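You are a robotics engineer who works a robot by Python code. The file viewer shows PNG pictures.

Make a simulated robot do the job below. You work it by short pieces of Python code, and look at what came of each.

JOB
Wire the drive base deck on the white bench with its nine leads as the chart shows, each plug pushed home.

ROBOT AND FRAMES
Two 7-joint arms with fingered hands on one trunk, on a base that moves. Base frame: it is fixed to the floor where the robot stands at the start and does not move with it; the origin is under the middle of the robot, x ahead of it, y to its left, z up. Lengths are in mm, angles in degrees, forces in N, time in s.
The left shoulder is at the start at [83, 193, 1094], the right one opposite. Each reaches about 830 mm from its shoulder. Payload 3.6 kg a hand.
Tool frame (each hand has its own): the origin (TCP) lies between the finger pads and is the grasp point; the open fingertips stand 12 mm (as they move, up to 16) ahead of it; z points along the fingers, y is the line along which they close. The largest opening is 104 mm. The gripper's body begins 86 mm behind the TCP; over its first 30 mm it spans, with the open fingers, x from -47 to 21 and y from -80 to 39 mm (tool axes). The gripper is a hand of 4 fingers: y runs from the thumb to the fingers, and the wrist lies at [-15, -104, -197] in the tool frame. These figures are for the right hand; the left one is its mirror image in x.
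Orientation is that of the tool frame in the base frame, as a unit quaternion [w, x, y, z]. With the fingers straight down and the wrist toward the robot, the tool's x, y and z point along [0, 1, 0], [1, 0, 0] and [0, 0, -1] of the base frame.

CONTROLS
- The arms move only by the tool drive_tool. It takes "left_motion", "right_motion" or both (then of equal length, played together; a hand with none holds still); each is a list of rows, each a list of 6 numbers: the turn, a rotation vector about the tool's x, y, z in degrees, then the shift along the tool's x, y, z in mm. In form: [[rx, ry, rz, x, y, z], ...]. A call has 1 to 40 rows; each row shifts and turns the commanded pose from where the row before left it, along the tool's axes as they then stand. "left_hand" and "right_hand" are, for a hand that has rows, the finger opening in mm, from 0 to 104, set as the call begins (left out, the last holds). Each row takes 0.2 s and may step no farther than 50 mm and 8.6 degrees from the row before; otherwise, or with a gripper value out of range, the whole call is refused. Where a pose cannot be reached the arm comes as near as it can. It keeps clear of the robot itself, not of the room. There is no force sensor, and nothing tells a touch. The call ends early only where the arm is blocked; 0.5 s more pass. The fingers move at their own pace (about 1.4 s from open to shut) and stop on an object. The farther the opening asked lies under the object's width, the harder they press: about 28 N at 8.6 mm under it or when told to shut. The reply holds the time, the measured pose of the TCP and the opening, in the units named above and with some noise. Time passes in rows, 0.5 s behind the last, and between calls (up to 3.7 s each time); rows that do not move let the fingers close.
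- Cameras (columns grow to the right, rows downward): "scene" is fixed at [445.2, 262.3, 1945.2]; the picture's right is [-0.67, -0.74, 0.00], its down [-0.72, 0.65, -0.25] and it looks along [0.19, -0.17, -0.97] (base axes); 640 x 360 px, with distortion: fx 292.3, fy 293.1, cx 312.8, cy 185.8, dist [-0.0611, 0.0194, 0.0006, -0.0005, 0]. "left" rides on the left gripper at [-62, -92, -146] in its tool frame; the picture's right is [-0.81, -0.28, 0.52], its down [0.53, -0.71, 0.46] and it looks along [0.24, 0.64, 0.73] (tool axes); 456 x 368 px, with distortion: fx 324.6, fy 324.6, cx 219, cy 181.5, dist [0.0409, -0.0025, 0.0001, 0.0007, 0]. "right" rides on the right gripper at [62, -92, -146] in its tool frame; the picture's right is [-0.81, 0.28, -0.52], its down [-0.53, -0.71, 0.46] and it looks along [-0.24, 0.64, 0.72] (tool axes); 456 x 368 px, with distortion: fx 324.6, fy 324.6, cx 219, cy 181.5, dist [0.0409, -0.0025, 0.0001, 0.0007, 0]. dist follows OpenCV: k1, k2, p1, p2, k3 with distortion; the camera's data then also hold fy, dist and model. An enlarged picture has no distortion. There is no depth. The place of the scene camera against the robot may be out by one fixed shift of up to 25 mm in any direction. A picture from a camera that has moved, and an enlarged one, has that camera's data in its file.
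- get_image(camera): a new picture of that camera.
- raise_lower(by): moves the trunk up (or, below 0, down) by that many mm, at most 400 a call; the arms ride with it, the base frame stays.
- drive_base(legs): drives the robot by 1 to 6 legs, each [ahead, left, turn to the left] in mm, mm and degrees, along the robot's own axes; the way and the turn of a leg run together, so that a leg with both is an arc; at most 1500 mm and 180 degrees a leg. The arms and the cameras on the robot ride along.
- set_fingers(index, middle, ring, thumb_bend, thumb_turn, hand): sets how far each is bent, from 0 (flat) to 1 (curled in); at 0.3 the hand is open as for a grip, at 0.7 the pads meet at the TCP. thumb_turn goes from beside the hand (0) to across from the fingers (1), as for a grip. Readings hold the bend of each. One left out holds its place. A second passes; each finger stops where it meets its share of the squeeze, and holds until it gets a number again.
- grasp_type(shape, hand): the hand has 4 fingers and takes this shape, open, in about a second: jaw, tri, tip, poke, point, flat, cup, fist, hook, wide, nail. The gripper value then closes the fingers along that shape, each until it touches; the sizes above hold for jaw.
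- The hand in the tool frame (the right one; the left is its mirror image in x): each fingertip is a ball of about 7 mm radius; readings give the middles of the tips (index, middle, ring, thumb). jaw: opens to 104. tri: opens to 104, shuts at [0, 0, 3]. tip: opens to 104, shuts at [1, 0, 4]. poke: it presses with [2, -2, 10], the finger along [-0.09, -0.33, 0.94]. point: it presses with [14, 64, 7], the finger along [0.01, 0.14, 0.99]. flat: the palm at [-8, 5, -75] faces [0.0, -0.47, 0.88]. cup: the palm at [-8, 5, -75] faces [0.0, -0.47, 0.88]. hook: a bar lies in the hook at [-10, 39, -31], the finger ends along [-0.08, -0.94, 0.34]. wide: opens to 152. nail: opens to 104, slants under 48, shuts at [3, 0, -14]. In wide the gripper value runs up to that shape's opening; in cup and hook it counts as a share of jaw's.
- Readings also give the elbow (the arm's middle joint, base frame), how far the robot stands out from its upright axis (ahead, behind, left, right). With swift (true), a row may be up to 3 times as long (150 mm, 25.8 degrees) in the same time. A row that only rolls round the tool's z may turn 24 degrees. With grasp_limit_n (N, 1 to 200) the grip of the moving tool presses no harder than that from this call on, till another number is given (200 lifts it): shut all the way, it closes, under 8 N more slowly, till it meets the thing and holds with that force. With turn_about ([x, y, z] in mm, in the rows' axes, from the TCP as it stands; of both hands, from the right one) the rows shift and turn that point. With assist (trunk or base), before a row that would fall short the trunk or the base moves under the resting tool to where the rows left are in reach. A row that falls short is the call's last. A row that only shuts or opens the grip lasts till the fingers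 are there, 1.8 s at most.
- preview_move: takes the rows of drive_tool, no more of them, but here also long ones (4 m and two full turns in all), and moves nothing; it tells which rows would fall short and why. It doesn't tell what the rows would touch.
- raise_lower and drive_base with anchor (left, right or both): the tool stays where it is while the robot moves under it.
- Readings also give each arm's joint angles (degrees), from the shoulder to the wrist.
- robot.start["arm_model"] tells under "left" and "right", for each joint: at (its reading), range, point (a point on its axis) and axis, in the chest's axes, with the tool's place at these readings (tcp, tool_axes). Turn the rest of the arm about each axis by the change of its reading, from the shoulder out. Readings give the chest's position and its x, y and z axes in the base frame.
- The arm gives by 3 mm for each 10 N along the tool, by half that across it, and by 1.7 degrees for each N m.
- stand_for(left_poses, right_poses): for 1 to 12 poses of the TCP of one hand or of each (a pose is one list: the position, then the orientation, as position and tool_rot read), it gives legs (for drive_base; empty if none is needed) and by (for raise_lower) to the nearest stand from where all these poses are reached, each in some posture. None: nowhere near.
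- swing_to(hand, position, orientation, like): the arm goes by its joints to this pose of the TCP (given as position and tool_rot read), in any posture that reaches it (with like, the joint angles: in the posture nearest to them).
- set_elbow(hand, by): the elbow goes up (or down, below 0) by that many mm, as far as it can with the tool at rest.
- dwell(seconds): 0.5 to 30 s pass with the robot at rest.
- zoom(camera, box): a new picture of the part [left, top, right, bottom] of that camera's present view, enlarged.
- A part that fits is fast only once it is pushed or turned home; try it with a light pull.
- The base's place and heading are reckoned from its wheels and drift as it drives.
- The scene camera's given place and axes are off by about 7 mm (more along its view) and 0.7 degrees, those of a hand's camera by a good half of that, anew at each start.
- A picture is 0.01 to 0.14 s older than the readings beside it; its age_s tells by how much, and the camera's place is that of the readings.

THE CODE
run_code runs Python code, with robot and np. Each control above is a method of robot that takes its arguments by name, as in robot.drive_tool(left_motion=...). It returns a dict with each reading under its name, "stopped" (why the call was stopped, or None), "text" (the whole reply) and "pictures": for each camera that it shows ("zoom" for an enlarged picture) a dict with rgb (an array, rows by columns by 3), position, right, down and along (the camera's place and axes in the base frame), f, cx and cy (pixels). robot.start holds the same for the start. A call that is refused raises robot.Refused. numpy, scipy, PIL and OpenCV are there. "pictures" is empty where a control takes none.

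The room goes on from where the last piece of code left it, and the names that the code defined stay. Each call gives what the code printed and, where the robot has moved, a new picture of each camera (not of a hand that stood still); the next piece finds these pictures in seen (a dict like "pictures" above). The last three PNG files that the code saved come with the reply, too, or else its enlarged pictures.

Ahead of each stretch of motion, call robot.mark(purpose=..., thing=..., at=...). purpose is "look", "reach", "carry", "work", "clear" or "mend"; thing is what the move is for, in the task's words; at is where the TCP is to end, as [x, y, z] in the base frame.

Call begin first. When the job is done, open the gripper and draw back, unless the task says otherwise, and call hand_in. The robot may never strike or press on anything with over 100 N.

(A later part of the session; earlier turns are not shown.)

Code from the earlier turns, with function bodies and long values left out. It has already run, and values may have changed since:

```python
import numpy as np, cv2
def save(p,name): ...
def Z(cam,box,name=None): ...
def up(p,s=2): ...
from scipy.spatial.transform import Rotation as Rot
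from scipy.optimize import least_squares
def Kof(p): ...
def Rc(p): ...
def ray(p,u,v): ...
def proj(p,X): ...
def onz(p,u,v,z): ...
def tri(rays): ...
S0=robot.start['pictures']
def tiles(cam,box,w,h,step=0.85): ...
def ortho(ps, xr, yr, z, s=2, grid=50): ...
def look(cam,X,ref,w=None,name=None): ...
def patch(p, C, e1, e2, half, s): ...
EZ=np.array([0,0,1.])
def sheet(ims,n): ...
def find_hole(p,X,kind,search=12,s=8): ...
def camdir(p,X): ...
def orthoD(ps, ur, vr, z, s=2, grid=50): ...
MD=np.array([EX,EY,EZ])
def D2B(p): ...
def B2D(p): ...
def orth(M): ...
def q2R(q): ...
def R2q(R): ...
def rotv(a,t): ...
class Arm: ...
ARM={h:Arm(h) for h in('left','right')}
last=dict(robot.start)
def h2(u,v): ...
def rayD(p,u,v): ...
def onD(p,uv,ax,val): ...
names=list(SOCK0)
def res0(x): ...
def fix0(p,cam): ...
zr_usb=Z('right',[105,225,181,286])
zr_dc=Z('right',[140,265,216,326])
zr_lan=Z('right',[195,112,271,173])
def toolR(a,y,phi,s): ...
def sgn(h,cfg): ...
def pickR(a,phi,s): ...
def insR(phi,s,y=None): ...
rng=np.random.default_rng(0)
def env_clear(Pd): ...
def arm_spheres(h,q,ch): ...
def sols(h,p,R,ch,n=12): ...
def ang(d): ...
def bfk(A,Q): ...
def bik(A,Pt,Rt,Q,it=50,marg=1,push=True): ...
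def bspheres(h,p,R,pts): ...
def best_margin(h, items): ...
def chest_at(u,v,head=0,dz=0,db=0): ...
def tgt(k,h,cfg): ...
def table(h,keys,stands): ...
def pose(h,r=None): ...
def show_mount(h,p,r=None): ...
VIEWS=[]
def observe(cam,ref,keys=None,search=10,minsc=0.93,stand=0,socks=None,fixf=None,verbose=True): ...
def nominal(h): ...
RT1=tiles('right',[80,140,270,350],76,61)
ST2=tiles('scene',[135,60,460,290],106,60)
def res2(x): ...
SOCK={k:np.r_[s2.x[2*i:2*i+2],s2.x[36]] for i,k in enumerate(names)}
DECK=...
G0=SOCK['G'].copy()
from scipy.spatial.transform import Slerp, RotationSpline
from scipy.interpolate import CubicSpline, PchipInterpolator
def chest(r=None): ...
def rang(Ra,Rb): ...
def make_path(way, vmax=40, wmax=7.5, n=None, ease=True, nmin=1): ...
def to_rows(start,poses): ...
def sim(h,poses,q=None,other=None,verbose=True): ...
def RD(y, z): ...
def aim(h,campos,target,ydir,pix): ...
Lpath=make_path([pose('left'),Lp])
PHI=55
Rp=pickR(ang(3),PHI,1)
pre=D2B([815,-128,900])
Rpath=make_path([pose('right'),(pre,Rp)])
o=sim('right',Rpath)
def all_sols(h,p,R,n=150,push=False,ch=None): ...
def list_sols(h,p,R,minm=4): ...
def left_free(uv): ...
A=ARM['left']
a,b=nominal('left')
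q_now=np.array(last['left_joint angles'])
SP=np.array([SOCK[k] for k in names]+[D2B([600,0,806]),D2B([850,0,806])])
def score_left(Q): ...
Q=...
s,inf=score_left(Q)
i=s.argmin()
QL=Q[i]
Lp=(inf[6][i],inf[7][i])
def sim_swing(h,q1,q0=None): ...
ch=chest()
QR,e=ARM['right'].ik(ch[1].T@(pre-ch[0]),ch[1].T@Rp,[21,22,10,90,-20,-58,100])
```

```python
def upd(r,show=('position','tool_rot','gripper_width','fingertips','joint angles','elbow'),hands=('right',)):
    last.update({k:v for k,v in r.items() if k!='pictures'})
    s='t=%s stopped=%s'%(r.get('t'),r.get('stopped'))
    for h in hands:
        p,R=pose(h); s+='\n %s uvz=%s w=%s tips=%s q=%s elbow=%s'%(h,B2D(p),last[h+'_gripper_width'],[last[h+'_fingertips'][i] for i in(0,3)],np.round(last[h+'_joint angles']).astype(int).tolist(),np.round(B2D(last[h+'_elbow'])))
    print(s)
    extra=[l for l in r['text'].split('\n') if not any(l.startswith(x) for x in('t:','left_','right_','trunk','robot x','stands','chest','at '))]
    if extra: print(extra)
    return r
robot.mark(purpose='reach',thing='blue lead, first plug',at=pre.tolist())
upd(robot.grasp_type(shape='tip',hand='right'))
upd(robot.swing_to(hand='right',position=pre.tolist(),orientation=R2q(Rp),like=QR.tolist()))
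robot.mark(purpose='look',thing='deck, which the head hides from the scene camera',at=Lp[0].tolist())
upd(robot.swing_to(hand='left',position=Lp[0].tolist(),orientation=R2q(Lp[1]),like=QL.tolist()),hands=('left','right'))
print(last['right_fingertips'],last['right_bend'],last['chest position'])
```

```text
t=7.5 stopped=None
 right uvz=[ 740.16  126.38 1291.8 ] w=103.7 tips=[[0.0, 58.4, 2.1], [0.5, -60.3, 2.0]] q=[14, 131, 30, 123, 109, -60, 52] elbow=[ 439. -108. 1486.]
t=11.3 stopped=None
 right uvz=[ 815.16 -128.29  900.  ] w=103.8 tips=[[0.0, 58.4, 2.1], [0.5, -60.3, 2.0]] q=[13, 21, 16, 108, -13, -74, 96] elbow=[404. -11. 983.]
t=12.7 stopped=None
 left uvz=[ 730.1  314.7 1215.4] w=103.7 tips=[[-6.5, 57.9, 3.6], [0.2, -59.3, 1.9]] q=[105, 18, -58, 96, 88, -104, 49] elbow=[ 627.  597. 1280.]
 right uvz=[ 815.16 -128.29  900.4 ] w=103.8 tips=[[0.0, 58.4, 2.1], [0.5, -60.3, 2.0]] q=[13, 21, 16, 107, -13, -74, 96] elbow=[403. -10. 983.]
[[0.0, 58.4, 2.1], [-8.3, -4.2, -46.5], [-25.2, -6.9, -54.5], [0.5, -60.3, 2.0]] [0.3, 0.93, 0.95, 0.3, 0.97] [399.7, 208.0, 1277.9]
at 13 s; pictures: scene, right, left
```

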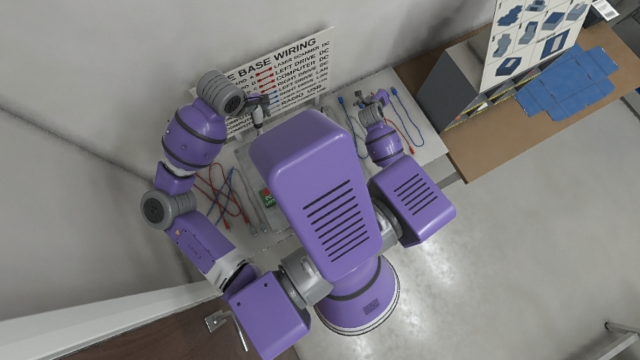

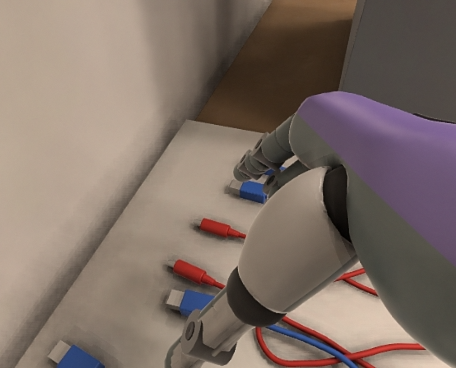

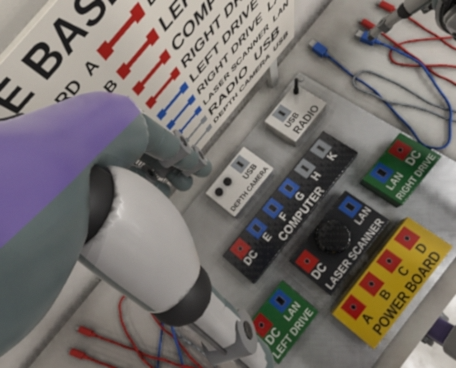

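```python
YAW=np.radians(-14.346); EX=np.array([np.cos(YAW),np.sin(YAW),0]);EY=np.array([-np.sin(YAW),np.cos(YAW),0]); MD=np.array([EX,EY,EZ])
SOCK={k:G0+a*EX+b*EY for k,(a,b) in DECK.items()}; ZS=G0[2]; print(B2D(G0))
def apply(p,c):
    # c: shift (base axes), turn (camera axes, deg)
    q=dict(p); R=Rc(p)@Rot.from_rotvec(np.radians(c[3:])).as_matrix(); q['position']=np.array(p['position'])+c[:3]; q['right'],q['down'],q['along']=R.T; return q
def pnp(p,obs,sig=(5,5,3,.4,.4,.4),w=0.08):
    def f(c):
        q=apply(p,c); return np.r_[np.concatenate([(camdir(q,SOCK[k])-d)*np.linalg.norm(SOCK[k]-q['position'])/w for k,d in obs.items()]),c/np.array(sig)]
    s=least_squares(f,np.zeros(6),loss='soft_l1',f_scale=2); return s.x,np.sqrt(np.mean(s.fun[:-6]**2))
CS,e=pnp(S0['scene'],VIEWS[0]['obs'],(14,14,15,.5,.5,.5)); print('scene',CS,e)
def scn(p): return apply(p,CS)
CUR={c:seen[c] for c in seen}
oL=observe('left',CUR['left'],search=16,stand=1); CL,e=pnp(CUR['left'],oL); print('left',CL,e)
pl=Z('left',[295,0,400,85]); save(up(pl),'a.png')
pr1=Z('right',[150,240,240,330]); save(up(pr1),'b.png')
pr2=Z('right',[40,310,116,368]); save(up(pr2),'c.png')
```

```text
[773.05 202.38 839.07]
scene [-3.47 -6.52 -4.52 -0.51 -0.19 -0.  ] 1.0197229094481217
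left A(1.5,1.9) B(1.3,1.9) C(1.1,1.8) D(0.9,1.8) LDC(1.8,1.5) LLAN(1.8,1.6) SDC(1.5,1.5) SLAN(1.0,1.5) RLAN(0.7,1.4) RDC(0.5,1.4) CDC(1.6,1.2) E(1.4,1.1) F(1.3,1.2) G(1.1,1.2) H(1.0,1.2) K(0.8,1.1) DUSB(1.1,0.8) RUSB(0.7,0.8)
left [-2.88 -1.67  0.05 -0.06 -0.17 -0.17] 0.407244764377982
at 13 s; pictures: a.png, b.png, c.png
```

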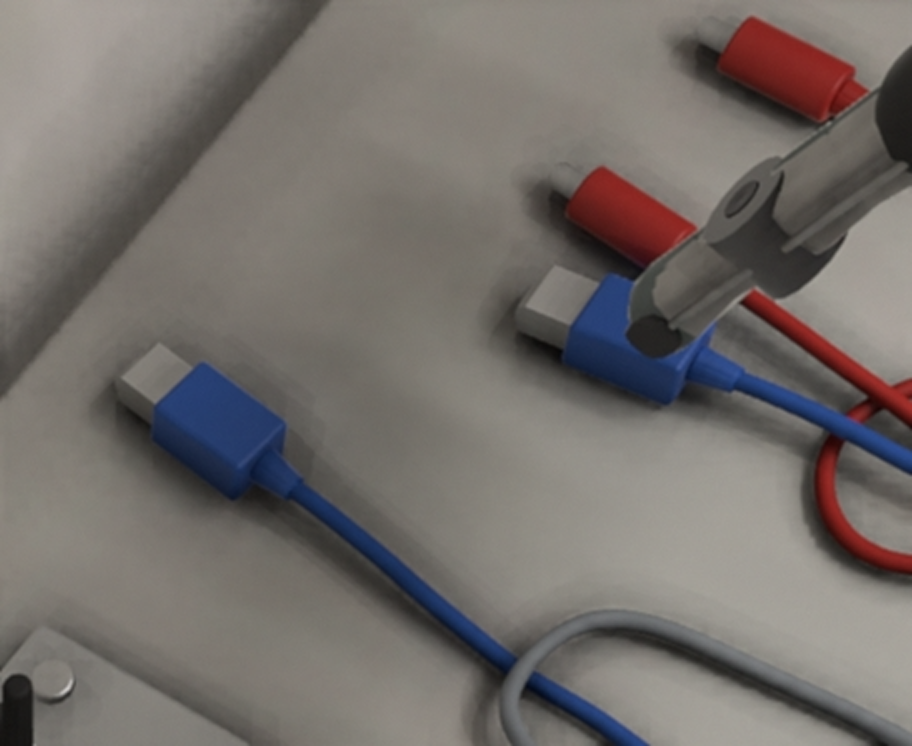

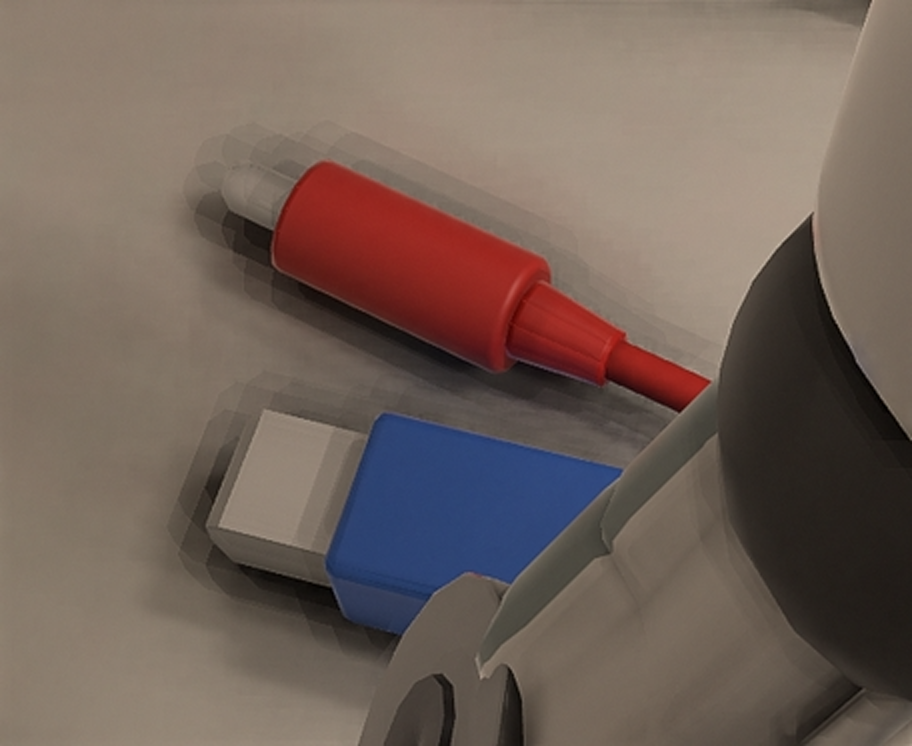

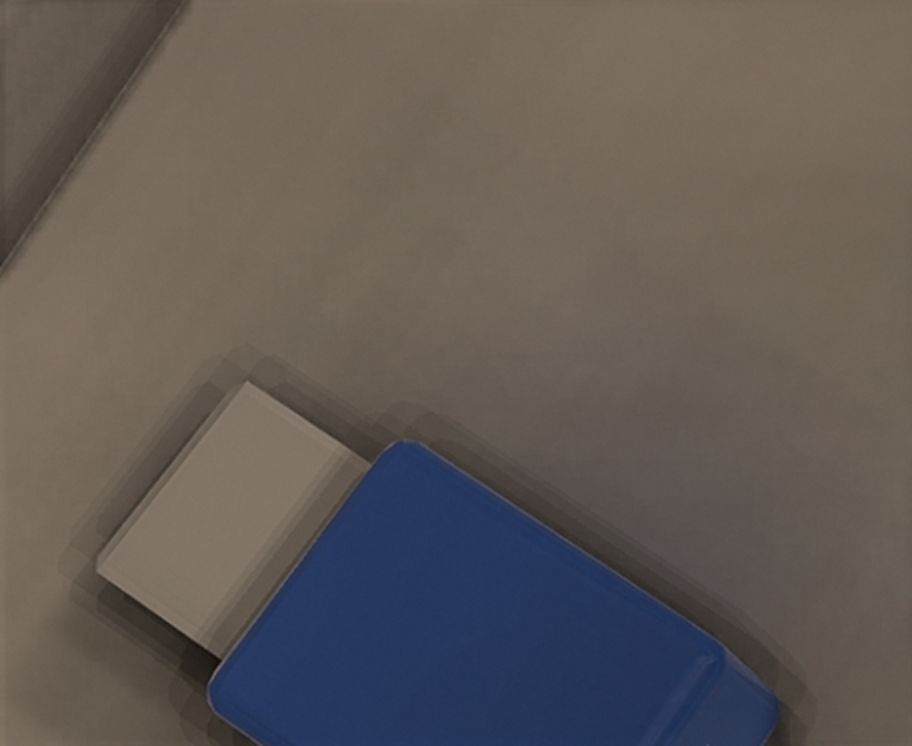

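```python
from scipy.spatial import ConvexHull
DIM={'lan':dict(L=26,W=16,T=14,l=12,w=11.8,t=8.2,c=1.5,cd=0.9,r=1.2,rl=10,r1=4,r2=2.8),
     'usb':dict(L=28,W=16,T=8,l=11,w=12,t=4.6,c=1.5,cd=0.9,r=1.2,rl=10,r1=3.5,r2=2.4),
     'dc':dict(L=27,W=12,T=12,l=10,w=5.6,t=5.6,c=2.2,cd=1.3,r=0.8,rl=10,r1=4,r2=2.8)}
_th=np.linspace(0,2*np.pi,28,endpoint=False)
def ring(a,r): return np.c_[np.full(len(_th),a),r*np.cos(_th),r*np.sin(_th)]
_sp=np.array([[np.cos(e)*np.cos(a),np.cos(e)*np.sin(a),np.sin(e)] for e in np.radians([0,30,60]) for a in np.radians([0,30,60,90])]+[[0,0,1]])
def parts(kind,d):
    # plug axes: 0 = along (to the tip, origin at the body's front face), 1 = wide, 2 = thin
    L,W,T,l,w,t,c,cd,r=[d[k] for k in('L','W','T','l','w','t','c','cd','r')]
    rel=np.r_[ring(-L+0.2,d['r1']),ring(-L-d['rl'],d['r2'])]
    if kind=='dc':
        body=np.concatenate([ring(-r+r*np.sin(e),W/2-r+r*np.cos(e)) for e in np.radians([0,45,90])]+[ring(-L+r-r*np.sin(e),W/2-r+r*np.cos(e)) for e in np.radians([0,45,90])])
        tip=np.r_[ring(-0.5,w/2),ring(l-c,w/2),ring(l-c*0.45,w/2-cd*0.35),ring(l,w/2-cd)]
    else:
        body=np.concatenate([(np.array([L/2-r,W/2-r,T/2-r])+r*_sp)*[i,j,k]+[-L/2,0,0] for i in(1,-1) for j in(1,-1) for k in(1,-1)])
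        tip=np.array([[a,j*(w/2-e),k*(t/2-e)] for a,e in((-0.5,0),(l-c,0),(l,cd)) for j in(1,-1) for k in(1,-1)])
    return [body,tip,rel]
def hidden(o,X,eqs):
    # is the segment o->X cut by any convex part (hull equations)?
    res=np.zeros(len(X),bool)
    for E in eqs:
        n,dd=E[:,:3],E[:,3]+0.12; a=(n@o+dd)[None]; b=(X-o)@n.T
        with np.errstate(divide='ignore',invalid='ignore'): t=-a/b
        t0=np.where(b<0,t,-np.inf).max(1); t1=np.where(b>0,t,np.inf).min(1)
        res|=(np.maximum(t0,0)<np.minimum(t1,1))
    return res
def samples(p,PW,occ=(),step=3,use=(0,1,2)):
    eqs=[ConvexHull(V).equations for V in PW]; oe=[ConvexHull(V).equations for V in occ]; out=[]; H,Wd=p['rgb'].shape[:2]
    for ip in use:
        V=PW[ip]; uv=proj(p,V); hv=ConvexHull(uv).vertices; rows=[]; acc=0
        for i,j in zip(hv,np.roll(hv,-1)):
            e=uv[j]-uv[i]; n=np.linalg.norm(e)
            if n<1e-6: continue
            while acc<n: rows.append((ip,i,j,acc/n,e[1]/n,-e[0]/n)); acc+=step
            acc-=n
        rows=np.array(rows); i=rows[:,1].astype(int); j=rows[:,2].astype(int); X=V[i]+rows[:,3:4]*(V[j]-V[i]); u=proj(p,X)
        k=~hidden(np.array(p['position']),X,[E for m,E in enumerate(eqs) if m!=ip]+oe)&(u[:,0]>4)&(u[:,0]<Wd-5)&(u[:,1]>4)&(u[:,1]<H-5)
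        out.append(rows[k])
    return np.concatenate(out)
def spts(S,PW):
    X=np.zeros((len(S),3))
    for ip,V in enumerate(PW):
        k=S[:,0]==ip; i=S[k,1].astype(int); j=S[k,2].astype(int); X[k]=V[i]+S[k,3:4]*(V[j]-V[i])
    return X
def edges(p,uv,nrm,rad,sig=0.8):
    if '_g' not in p: p['_g']=cv2.GaussianBlur(p['rgb'].astype(np.float32),(0,0),sig)
    t=np.arange(-rad-1,rad+1.01,0.25); tg=np.c_[-nrm[:,1],nrm[:,0]]; pr=0
    for k in(-1.2,0,1.2):
        q=(uv[:,None]+t[None,:,None]*nrm[:,None]+k*tg[:,None]).astype(np.float32)
        pr=pr+cv2.remap(p['_g'],q[...,0],q[...,1],cv2.INTER_CUBIC,borderMode=cv2.BORDER_REPLICATE)/3
    g=np.linalg.norm(pr[:,8:]-pr[:,:-8],axis=2)/2; tt=t[4:-4]
    i=(g*np.exp(-0.5*(tt/(rad*0.9))**2)).argmax(1)
    for _ in range(6):
        ar=np.arange(len(i)); l=g[ar,np.maximum(i-1,0)]; r_=g[ar,np.minimum(i+1,len(tt)-1)]; c=g[ar,i]; i=np.clip(i+((r_>c)&(r_>=l))-((l>c)&(l>r_)),0,len(tt)-1)
    gm=g[np.arange(len(i)),i]; ok=(i>0)&(i<len(tt)-1)
    return uv+tt[i][:,None]*nrm,np.clip((gm-1.5)/6,0,1)*ok
def place(kind,d,o,R): return [V@R.T+o for V in parts(kind,d)]
def fit(model,x0,pics,prior,rads=(2.5,1.5,1.0,0.6,0.4),occ=None,use=(0,1,2),sigpx=1.0):
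    # model(x) -> list of (placed parts) per object ; rads in mm
    x=np.array(x0,float)
    for rm in rads:
        M=model(x); data=[]
        for ipic,p in enumerate(pics):
            for io,PW in enumerate(M):
                sc=p['f']/np.linalg.norm(PW[0].mean(0)-p['position']); u=proj(p,PW[0].mean(0)); H,Wd=p['rgb'].shape[:2]
                if not(-60<u[0]<Wd+60 and -60<u[1]<H+60): continue
                S=samples(p,PW,p.get('occ',occ or ()),step=max(2,sc*0.6),use=use)
                if len(S)<5: continue
                e,w=edges(p,proj(p,spts(S,PW)),S[:,4:6],max(1.5,rm*sc)); w=w*np.where(S[:,0]==2,0.4,1); data.append((p,io,S,e,w,max(0.6,sc*0.09)*sigpx))
        def f(x):
            M=model(x); return np.concatenate([((proj(p,spts(S,M[io]))-e)*S[:,4:6]).sum(1)*w/sg for p,io,S,e,w,sg in data]+[prior(x)*2])
        def loss(z):
            r=np.array([np.log1p(z),1/(1+z),-1/(1+z)**2]); n=len(prior(x)); r[:,len(z)-n:]=np.array([z[len(z)-n:],np.ones(n),np.zeros(n)]); return r
        s=least_squares(f,x,loss=loss,f_scale=max(1,rm*2),max_nfev=15); x=s.x
    r=s.fun[:len(s.fun)-len(prior(x))]
    return x,dict(n=len(r),inl=float(np.mean(np.abs(r)<1.5)),sd=np.sqrt(np.diag(np.linalg.pinv(s.jac.T@s.jac)))*2,data=data)
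def draw(p,M,occ=(),s=2,extra=()):
    im=up(p,s).copy()
    for PW in M:
        try: S=samples(p,PW,p.get('occ',occ),step=3)
        except Exception: continue
        if len(S)<2: continue
        for u in proj(p,spts(S,PW)): cv2.circle(im,(int(round((u[0]+.5)*s-.5)),int(round((u[1]+.5)*s-.5))),1,(0,255,0),-1)
    for X,col in extra:
        for u in np.atleast_2d(proj(p,X)): cv2.circle(im,(int(round((u[0]+.5)*s-.5)),int(round((u[1]+.5)*s-.5))),1,col,-1)
    return im
def flatR(deg,pitch=0,roll=0):
    a=ang(deg); return np.array([a,np.cross(EZ,a),EZ]).T@Rot.from_euler('yx',[pitch,roll],degrees=True).as_matrix()
def crop(p,X,half):
    u,v=proj(p,X); sc=p['f']/np.linalg.norm(X-p['position']); h=int(half*sc); H,W=p['rgb'].shape[:2]
    x0,y0=int(max(0,u-h)),int(max(0,v-h)); q={k:v for k,v in p.items() if k!='_g'}; q['rgb']=p['rgb'][y0:int(v+h),x0:int(u+h)]; q['cx']=p['cx']-x0; q['cy']=p['cy']-y0; return q
def best_tile(ps,X):
    def m(p):
        u,v=proj(p,X); H,W=p['rgb'].shape[:2]; return min(u,W-u,v,H-v)
    return max(ps,key=m)
CR1,e=pnp(RT1[0],VIEWS[4]['obs'],(3,3,3,.3,.3,.3)); CR0,e0=pnp(S0['right'],VIEWS[2]['obs'],(3,3,3,.3,.3,.3)); print(CR1,e,CR0,e0)
X=D2B([912,-63,812])
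pics=[scn(best_tile(ST2,X)),apply(best_tile(RT1,X),CR1),apply(zr_lan,CR0),apply(pl,CL)]
print(B2D(tri([ray(pics[3],*h2(203,364)),ray(pics[2],*h2(459,180))])[0]))
keys=['L','W','T','l']
def mod(x):
    d=dict(DIM['lan']); d.update(zip(keys,x[4:])); return [place('lan',d,D2B(x[:3]),flatR(x[3]))]
x0=np.array([920,-64,810,-8]+[DIM['lan'][k] for k in keys],float)
x,inf=fit(mod,x0,pics,lambda x:(x-x0)/np.array([8,8,8,8,2,2,2,2]),rads=(5,4,2.5,1.5,1,.6)); print(x,inf['inl'],inf['sd'])
ims=[cv2.resize(draw(crop(p,D2B(x[:3])-10*EX,32),mod(x),s=4),(440,440)) for p in pics]; save(sheet(ims,4),'a.png')
```

```text
[ 1.22  0.93 -0.15 -0.25 -0.2  -0.03] 0.4397466233833425 [-0.62  0.94  0.14 -0.04 -0.09 -0.06] 0.4767419716271161
[911.45 -67.13 812.84]
[917.31 -60.73 812.64  -8.14  30.38  14.65   7.78  11.25] 0.9363957597173145 [0.76 0.16 0.39 0.38 0.84 0.27 1.26 0.79]
at 13 s; pictures: a.png
```

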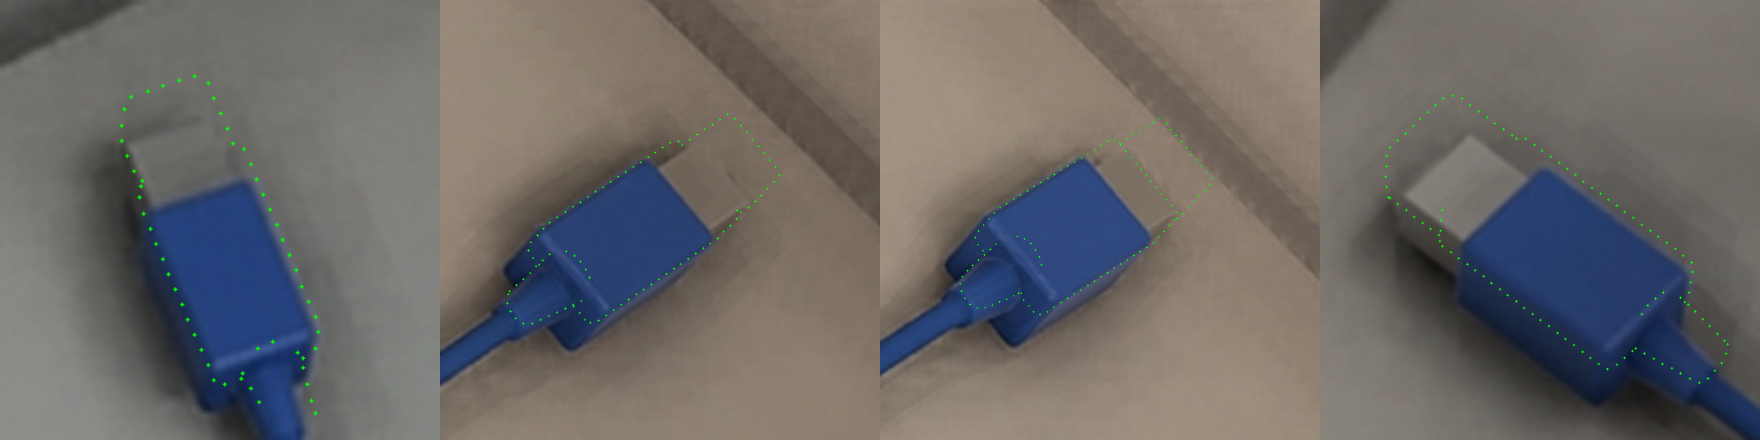

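```python
def chan(p,kind):
    key='_c'+kind
    if key not in p:
        a=cv2.GaussianBlur(p['rgb'].astype(np.float32),(0,0),0.7)
        p[key]=(a[...,2]-a[...,0]) if kind=='lan' else (a[...,0]-(a[...,1]+a[...,2])/2)
    return p[key]
def cedges(p,uv,nrm,rad,kind):
    G=chan(p,kind); t=np.arange(-rad-1,rad+1.01,0.25); tg=np.c_[-nrm[:,1],nrm[:,0]]; pr=0
    for k in(-1.2,0,1.2):
        q=(uv[:,None]+t[None,:,None]*nrm[:,None]+k*tg[:,None]).astype(np.float32)
        pr=pr+cv2.remap(G,q[...,0],q[...,1],cv2.INTER_CUBIC,borderMode=cv2.BORDER_REPLICATE)/3
    g=(pr[:,:-8]-pr[:,8:])/2; tt=t[4:-4]; i=g.argmax(1); gm=g[np.arange(len(i)),i]; ok=(i>0)&(i<len(tt)-1)
    return uv+tt[i][:,None]*nrm,np.clip((gm-3)/6,0,1)*ok
def fit(model,x0,pics,prior,kind,rads=(2.5,1.5,1.0,0.6,0.4),occ=None,use=(0,1,2),sigpx=1.0,colour=True):
    x=np.array(x0,float); npr=len(prior(x))
    for rm in rads:
        M=model(x); data=[]
        for ipic,p in enumerate(pics):
            for io,PW in enumerate(M):
                sc=p['f']/np.linalg.norm(PW[0].mean(0)-p['position']); u=proj(p,PW[0].mean(0)); H,Wd=p['rgb'].shape[:2]
                if not(-160<u[0]<Wd+160 and -160<u[1]<H+160): continue
                S=samples(p,PW,p.get('occ',occ or ()),step=max(2,sc*0.6),use=use)
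                if len(S)<5: continue
                uv=proj(p,spts(S,PW)); rad=max(1.5,rm*sc); e,w=edges(p,uv,S[:,4:6],rad)
                if kind!='usb' and colour and (rm>0.5 or colour=='all'):
                    k=S[:,0]!=1
                    if k.any(): e[k],w[k]=cedges(p,uv[k],S[k,4:6],rad,kind)
                    if rm>1.6: w[~k]*=0.2
                w=w*np.where(S[:,0]==2,0.4,1); data.append((p,io,S,e,w,max(0.6,sc*0.09)*sigpx))
        def f(x):
            M=model(x); return np.concatenate([((proj(p,spts(S,M[io]))-e)*S[:,4:6]).sum(1)*w/sg for p,io,S,e,w,sg in data]+[prior(x)*2])
        def loss(z):
            r=np.array([np.log1p(z),1/(1+z),-1/(1+z)**2]); n=npr; r[:,len(z)-n:]=np.array([z[len(z)-n:],np.ones(n),np.zeros(n)]); return r
        s=least_squares(f,x,loss=loss,f_scale=max(1,rm*2.5),max_nfev=15); x=s.x
    r=s.fun[:len(s.fun)-npr]; w=np.concatenate([d[4] for d in data])
    return x,dict(n=len(r),inl=round(float(np.sum((np.abs(r)<1.5)*w)/len(w)),2),sd=np.sqrt(np.diag(np.linalg.pinv(s.jac.T@s.jac)))*2,data=data)
pics2=pics
def mod(x):
    d=dict(DIM['lan']); d.update(zip(keys,x[4:])); return [place('lan',d,D2B(x[:3]),flatR(x[3]))]
x0=np.array([913,-61,806.5,-8]+[DIM['lan'][k] for k in keys],float)
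x,inf=fit(mod,x0,pics,lambda x:(x-x0)/np.array([8,8,8,8,2,2,2,2]),'lan',rads=(4,2.5,1.5,1,.6,.5)); print(x,inf['inl'],inf['sd'])
ims=[cv2.resize(draw(crop(p,D2B(x[:3])-10*EX,32),mod(x),s=4),(440,440)) for p in pics]; save(sheet(ims,4),'a.png')
```

```text
[913.25 -60.07 807.1   -8.47  25.62  15.61  12.78  11.8 ] 0.74 [0.15 0.07 0.1  0.21 0.21 0.12 0.25 0.22]
at 13 s; pictures: a.png
```

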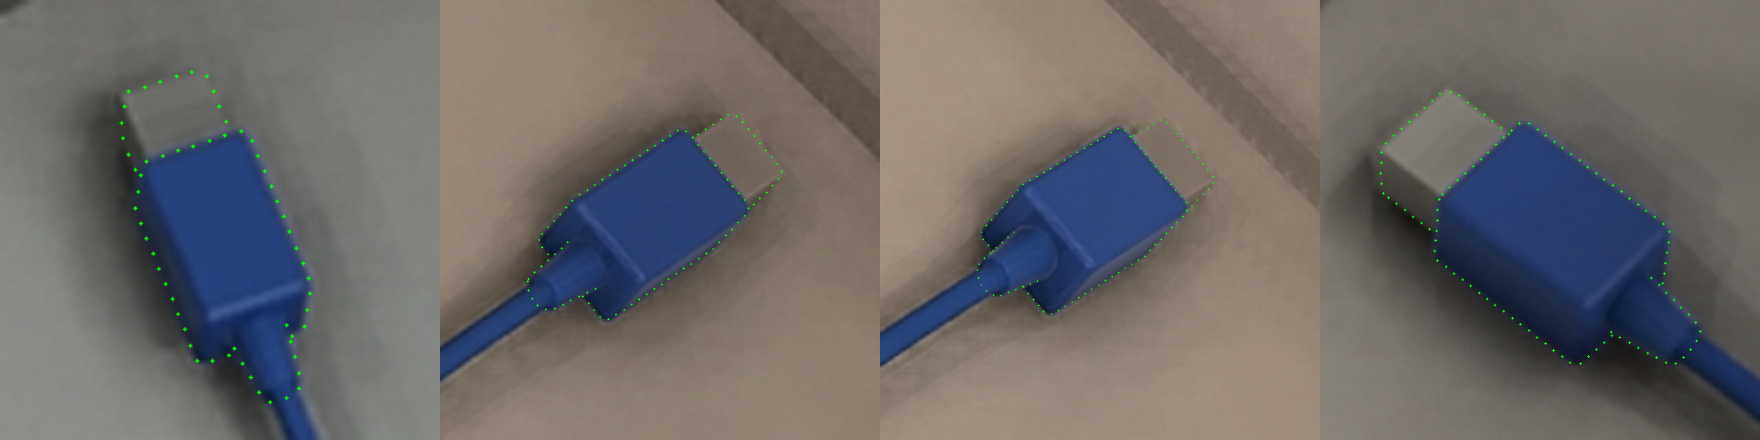

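```python
PK={'b':'lan','r':'dc','g':'usb'}
PLUG={}
def fit_flat(k,x0,pics,keys=(),rads=(4,2.5,1.5,1,.6,.5),sd=(8,8,3,8)):
    kind=PK[k[0]]
    def mod(x):
        d=dict(DIM[kind]); d.update(zip(keys,x[4:]))
        if kind=='dc': d['T']=d['W']; d['t']=d['w']
        return [place(kind,d,D2B(x[:3]),flatR(x[3]))]
    x0=np.r_[x0,[DIM[kind][q] for q in keys]].astype(float)
    x,inf=fit(mod,x0,pics,lambda x:(x-x0)/np.r_[sd,np.full(len(keys),1.5)],kind,rads=rads); print(k,x,inf['inl'],inf['sd'])
    PLUG[k]=x[:4]
    return [cv2.resize(draw(crop(p,D2B(x[:3])-ang(x[3])*10,32),mod(x),s=4),(300,300)) for p in pics]
PLUG['b1a']=x[:4]; ims=[]
for k,x0,ks,ex in [('b1b',(854,-126,807,2),('L','W','T','l'),[apply(pl,CL)]),('r1a',(874,-152,806,-7),('L','W','l'),[apply(pl,CL)]),('r2a',(509,-173,806,180),('L','W','l','w'),[apply(zr_dc,CR0)]),('r2b',(548,-209,806,174),('L','W','l','w'),[apply(zr_dc,CR0)]),
  ('g1a',(537,-89,804,192),('L','W','T','l','w','t'),[apply(zr_usb,CR0)]),('g1b',(543,-111,804,197),('L','W','T','l','w','t'),[apply(zr_usb,CR0)])]:
    X=D2B(x0[:3])-10*ang(x0[3]); ims+=fit_flat(k,x0,[scn(best_tile(ST2,X)),apply(best_tile(RT1,X),CR1)]+ex,ks)
save(sheet(ims,6),'a.png')
```

```text
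b1b [ 852.   -124.29  806.51    2.3    25.06   19.35   13.58   11.43] 0.45 [0.15 0.21 0.24 0.66 0.25 0.32 0.4  0.2 ]
r1a [ 870.05 -148.22  806.57   -8.15   25.64   11.69    8.91] 0.74 [0.14 0.11 0.15 0.33 0.38 0.11 0.3 ]
r2a [ 509.82 -170.17  803.99  177.8    23.61   11.87   10.6     4.15] 0.67 [0.23 0.11 0.45 0.21 0.21 0.07 0.27 0.19]
r2b [ 548.03 -205.65  804.3   172.8    23.45   11.95    9.79    4.33] 0.62 [0.36 0.15 0.54 0.2  0.33 0.08 0.39 0.17]
g1a [535.94 -87.65 806.02 194.96  24.15  15.86   6.59  10.45  11.44   2.57] 0.72 [0.32 0.07 0.56 0.16 0.34 0.12 0.88 0.28 0.15 0.92]
g1b [ 543.56 -108.41  806.16  195.78   23.02   16.56    7.99   11.25   11.28    2.41] 0.41 [0.34 0.08 0.69 0.21 0.29 0.16 0.77 0.23 0.19 0.86]
at 13 s; pictures: a.png
```

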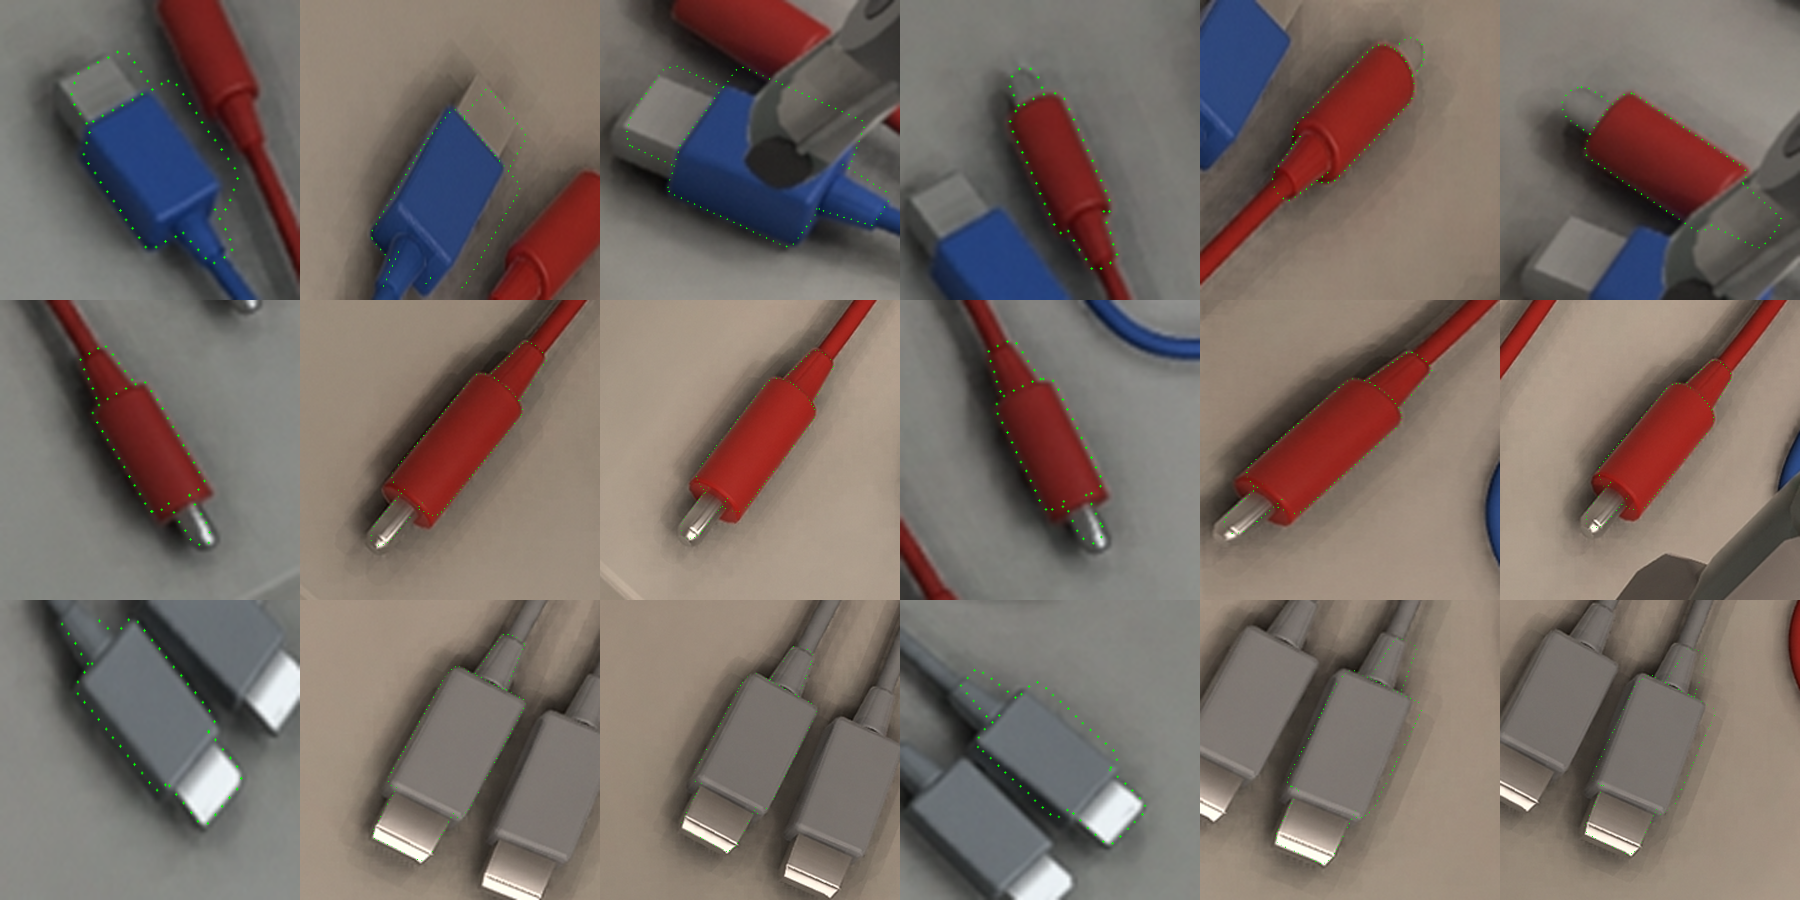

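```python
DIM['lan'].update(L=26,W=16,T=13.6,l=12); DIM['dc'].update(L=26,l=10,w=5.5,t=5.5); DIM['usb'].update(L=26,l=11.5,T=8,w=12,t=4.5)
def escore(p,uv,nrm,part,kind):
    # uv: (m,n,2) -> edge strength summed over the n samples
    if '_g' not in p: p['_g']=cv2.GaussianBlur(p['rgb'].astype(np.float32),(0,0),0.8)
    sc=p['_sc']; d=max(1,0.35*sc); a=(uv-nrm*d).astype(np.float32); b=(uv+nrm*d).astype(np.float32)
    rm=lambda G,q: cv2.remap(G,q[...,0],q[...,1],cv2.INTER_LINEAR,borderMode=cv2.BORDER_REPLICATE)
    g=np.minimum(np.linalg.norm(rm(p['_g'],a)-rm(p['_g'],b),axis=-1),30)/30
    if kind!='usb':
        G=chan(p,kind); c=np.clip(rm(G,a)-rm(G,b),-40,40)/40; g=np.where(part==1,g*0.5,c)
    return (g*np.where(part==2,0.5,1)).mean(1)
def coarse(model1,cands,shifts,pics,kind,occ=()):
    # model1(c)->parts ; shifts: (m,3) base-frame translations
    best=(-9,None,None)
    for c in cands:
        PW=model1(c); tot=0
        for p in pics:
            p['_sc']=p['f']/np.linalg.norm(PW[0].mean(0)-p['position'])
            S=samples(p,PW,p.get('occ',occ),step=max(2,p['_sc']*1.2))
            if len(S)<5: continue
            X=spts(S,PW); uv=proj(p,(X[None]+shifts[:,None]).reshape(-1,3)).reshape(len(shifts),len(X),2)
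            tot=tot+escore(p,uv,S[:,4:6],S[:,0],kind)
        i=np.argmax(tot)
        if tot[i]>best[0]: best=(tot[i],c,shifts[i])
    return best
ZB=800.2
def locate(k,x0,pics,rng_=7,dyaw=8,freez=1.0,show=True):
    kind=PK[k[0]]; z=ZB+DIM[kind]['T']/2 if len(x0)==3 else x0[2]; u,v,yaw=x0[0],x0[1],x0[-1]
    g=np.arange(-rng_,rng_+.1,0.6); sh=np.array([D2B([a,b,0]) for a in g for b in g])
    s,c,d=coarse(lambda y:place(kind,DIM[kind],D2B([u,v,z]),flatR(y)),yaw+np.arange(-dyaw,dyaw+.1,2.),sh,pics,kind); d=B2D(d)
    x1=np.array([u+d[0],v+d[1],z,c]); mod=lambda x:[place(kind,DIM[kind],D2B(x[:3]),flatR(x[3]))]
    x,inf=fit(mod,x1,pics,lambda x:(x-x1)/np.array([2,2,freez,3]),kind,rads=(1.0,.7,.55)); PLUG[k]=x; print(k,x,'score %.2f'%(s/len(pics)),inf['inl'])
    return [cv2.resize(draw(crop(p,D2B(x[:3])-ang(x[3])*10,32),mod(x),s=4),(300,300)) for p in pics]
ims=[]
for k,x0,ex in [('b1b',(852,-122,2),[apply(pl,CL)]),('r1a',(870,-148,-8),[apply(pl,CL)]),('r1b',(866,-197,0),[apply(pl,CL)]),('r2a',(509,-170,178),[apply(zr_dc,CR0)]),('g1a',(536,-88,194),[apply(zr_usb,CR0)]),('g1b',(543,-108,196),[apply(zr_usb,CR0)])]:
    X=D2B([*x0[:2],806])-10*ang(x0[2]); ims+=locate(k,x0,[scn(best_tile(ST2,X)),apply(best_tile(RT1,X),CR1)]+ex)
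save(sheet(ims,6),'a.png')
for k,x0 in [('b2a',(848,-250,-2)),('r2b',(548,-205,173))]:
    X=D2B([*x0[:2],806])-10*ang(x0[2]); locate(k,x0,[scn(best_tile(ST2,X)),apply(best_tile(RT1,X),CR1)])
```

```text
b1b [ 851.62 -121.47  806.65    3.72] score 0.51 0.5
r1a [ 869.81 -148.09  806.76   -7.92] score 0.55 0.61
r1b [ 864.66 -195.22  806.48   -2.01] score 0.56 0.68
r2a [ 507.17 -170.42  804.48  178.97] score 0.57 0.74
g1a [538.   -87.31 803.42 194.53] score 0.65 0.51
g1b [ 544.49 -109.03  805.82  198.  ] score 0.46 0.31
b2a [ 842.79 -249.05  805.73   -2.83] score 0.51 0.61
r2b [ 545.22 -205.61  804.19  173.8 ] score 0.53 0.73
at 13 s; pictures: a.png
```

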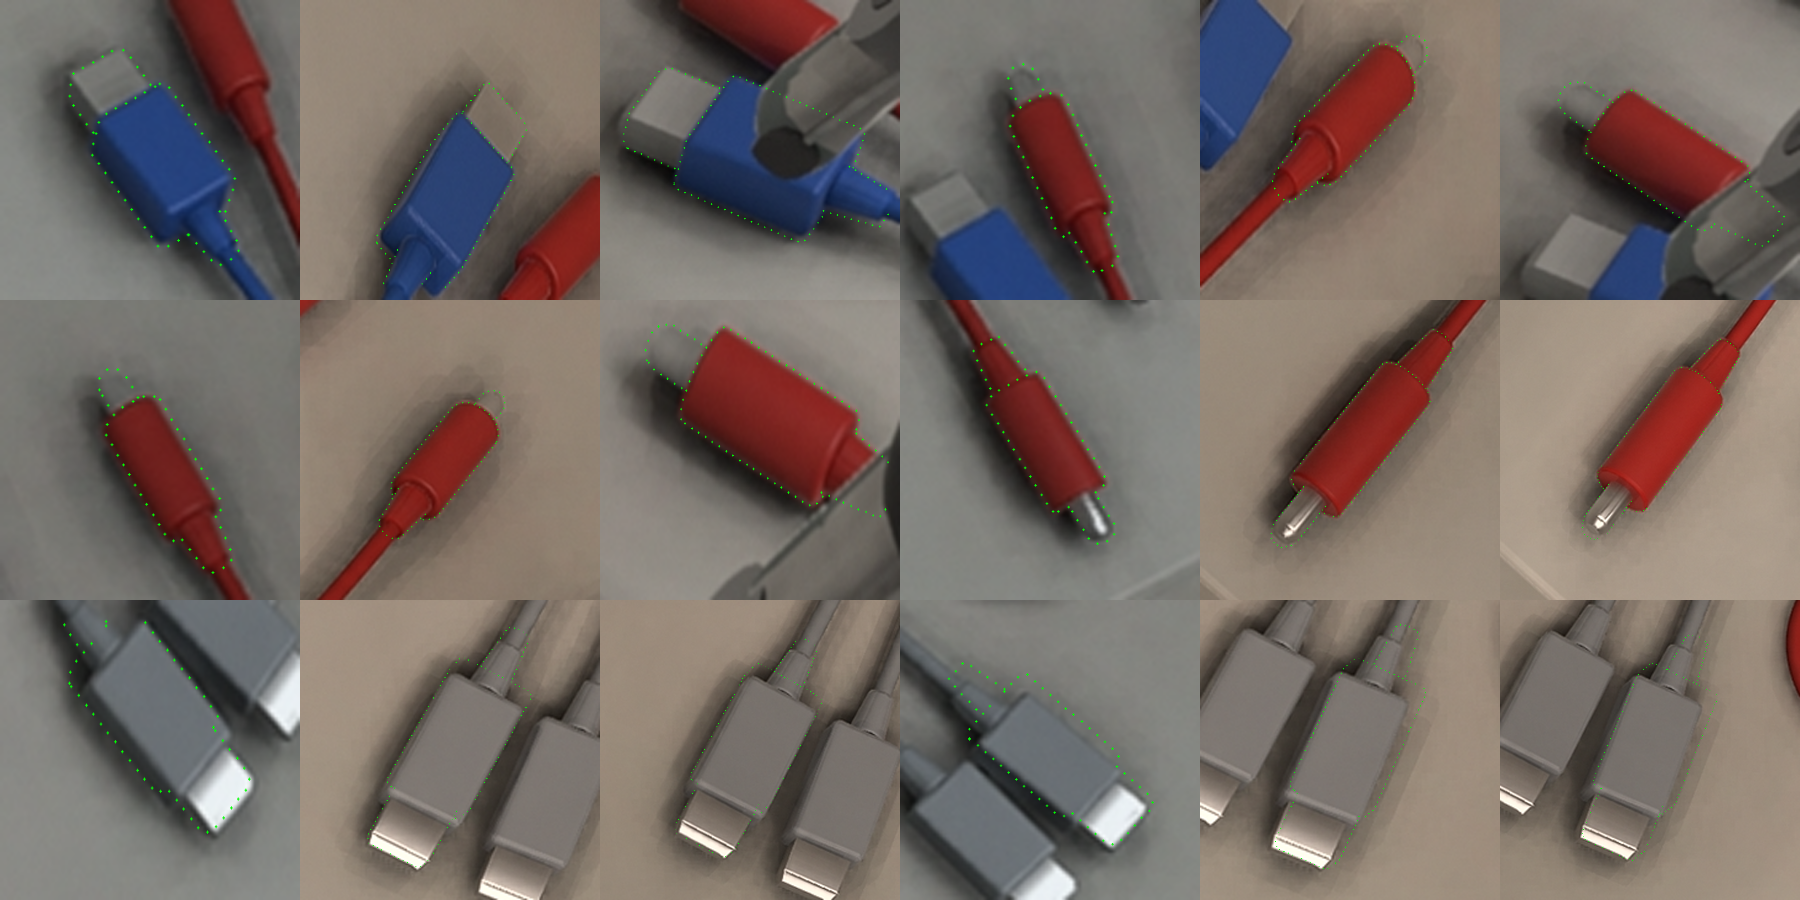

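```python
DIM['usb'].update(L=24,l=11)
pr3=Z('right',[185,195,261,256]); pr4=Z('right',[205,150,281,211])
def flat_parts(k,x=None):
    x=PLUG[k] if x is None else x; return place(PK[k[0]],DIM[PK[k[0]]],D2B(x[:3]),flatR(x[3]))
t,R=pose('right'); tips=np.array(last['right_fingertips'])
def circ(p,C,r=7):
    d=C-p['position']; d/=np.linalg.norm(d); e1=np.cross(d,[0.3,0.5,0.8]); e1/=np.linalg.norm(e1); e2=np.cross(d,e1); a=np.linspace(0,2*np.pi,40)[:,None]
    return C+r*(np.cos(a)*e1+np.sin(a)*e2)
def tipsx(p,h,col=(255,255,0)):
    t,R=pose(h); return [(circ(p,t+R@np.array(c)),col) for c in last[h+'_fingertips']]
M=[flat_parts(k) for k in('b1a','b1b','r1a','r1b','b2a')]
save(np.hstack([draw(p,M,extra=tipsx(p,'right')) for p in(pr1,pr4)]),'a.png')
pl2=apply(Z('left',[345,0,456,90]),CL)
save(np.hstack([draw(pr2,M),draw(pl2,M,extra=tipsx(pl2,'right'))[:746]]),'b.png')
show_mount('right',pr1)
```

```text
right [  61.34  -93.07 -147.88] [-81.    27.34 -51.88 -53.28 -71.26  45.65 -24.49  64.62  72.28]
at 13 s; pictures: a.png, b.png
```

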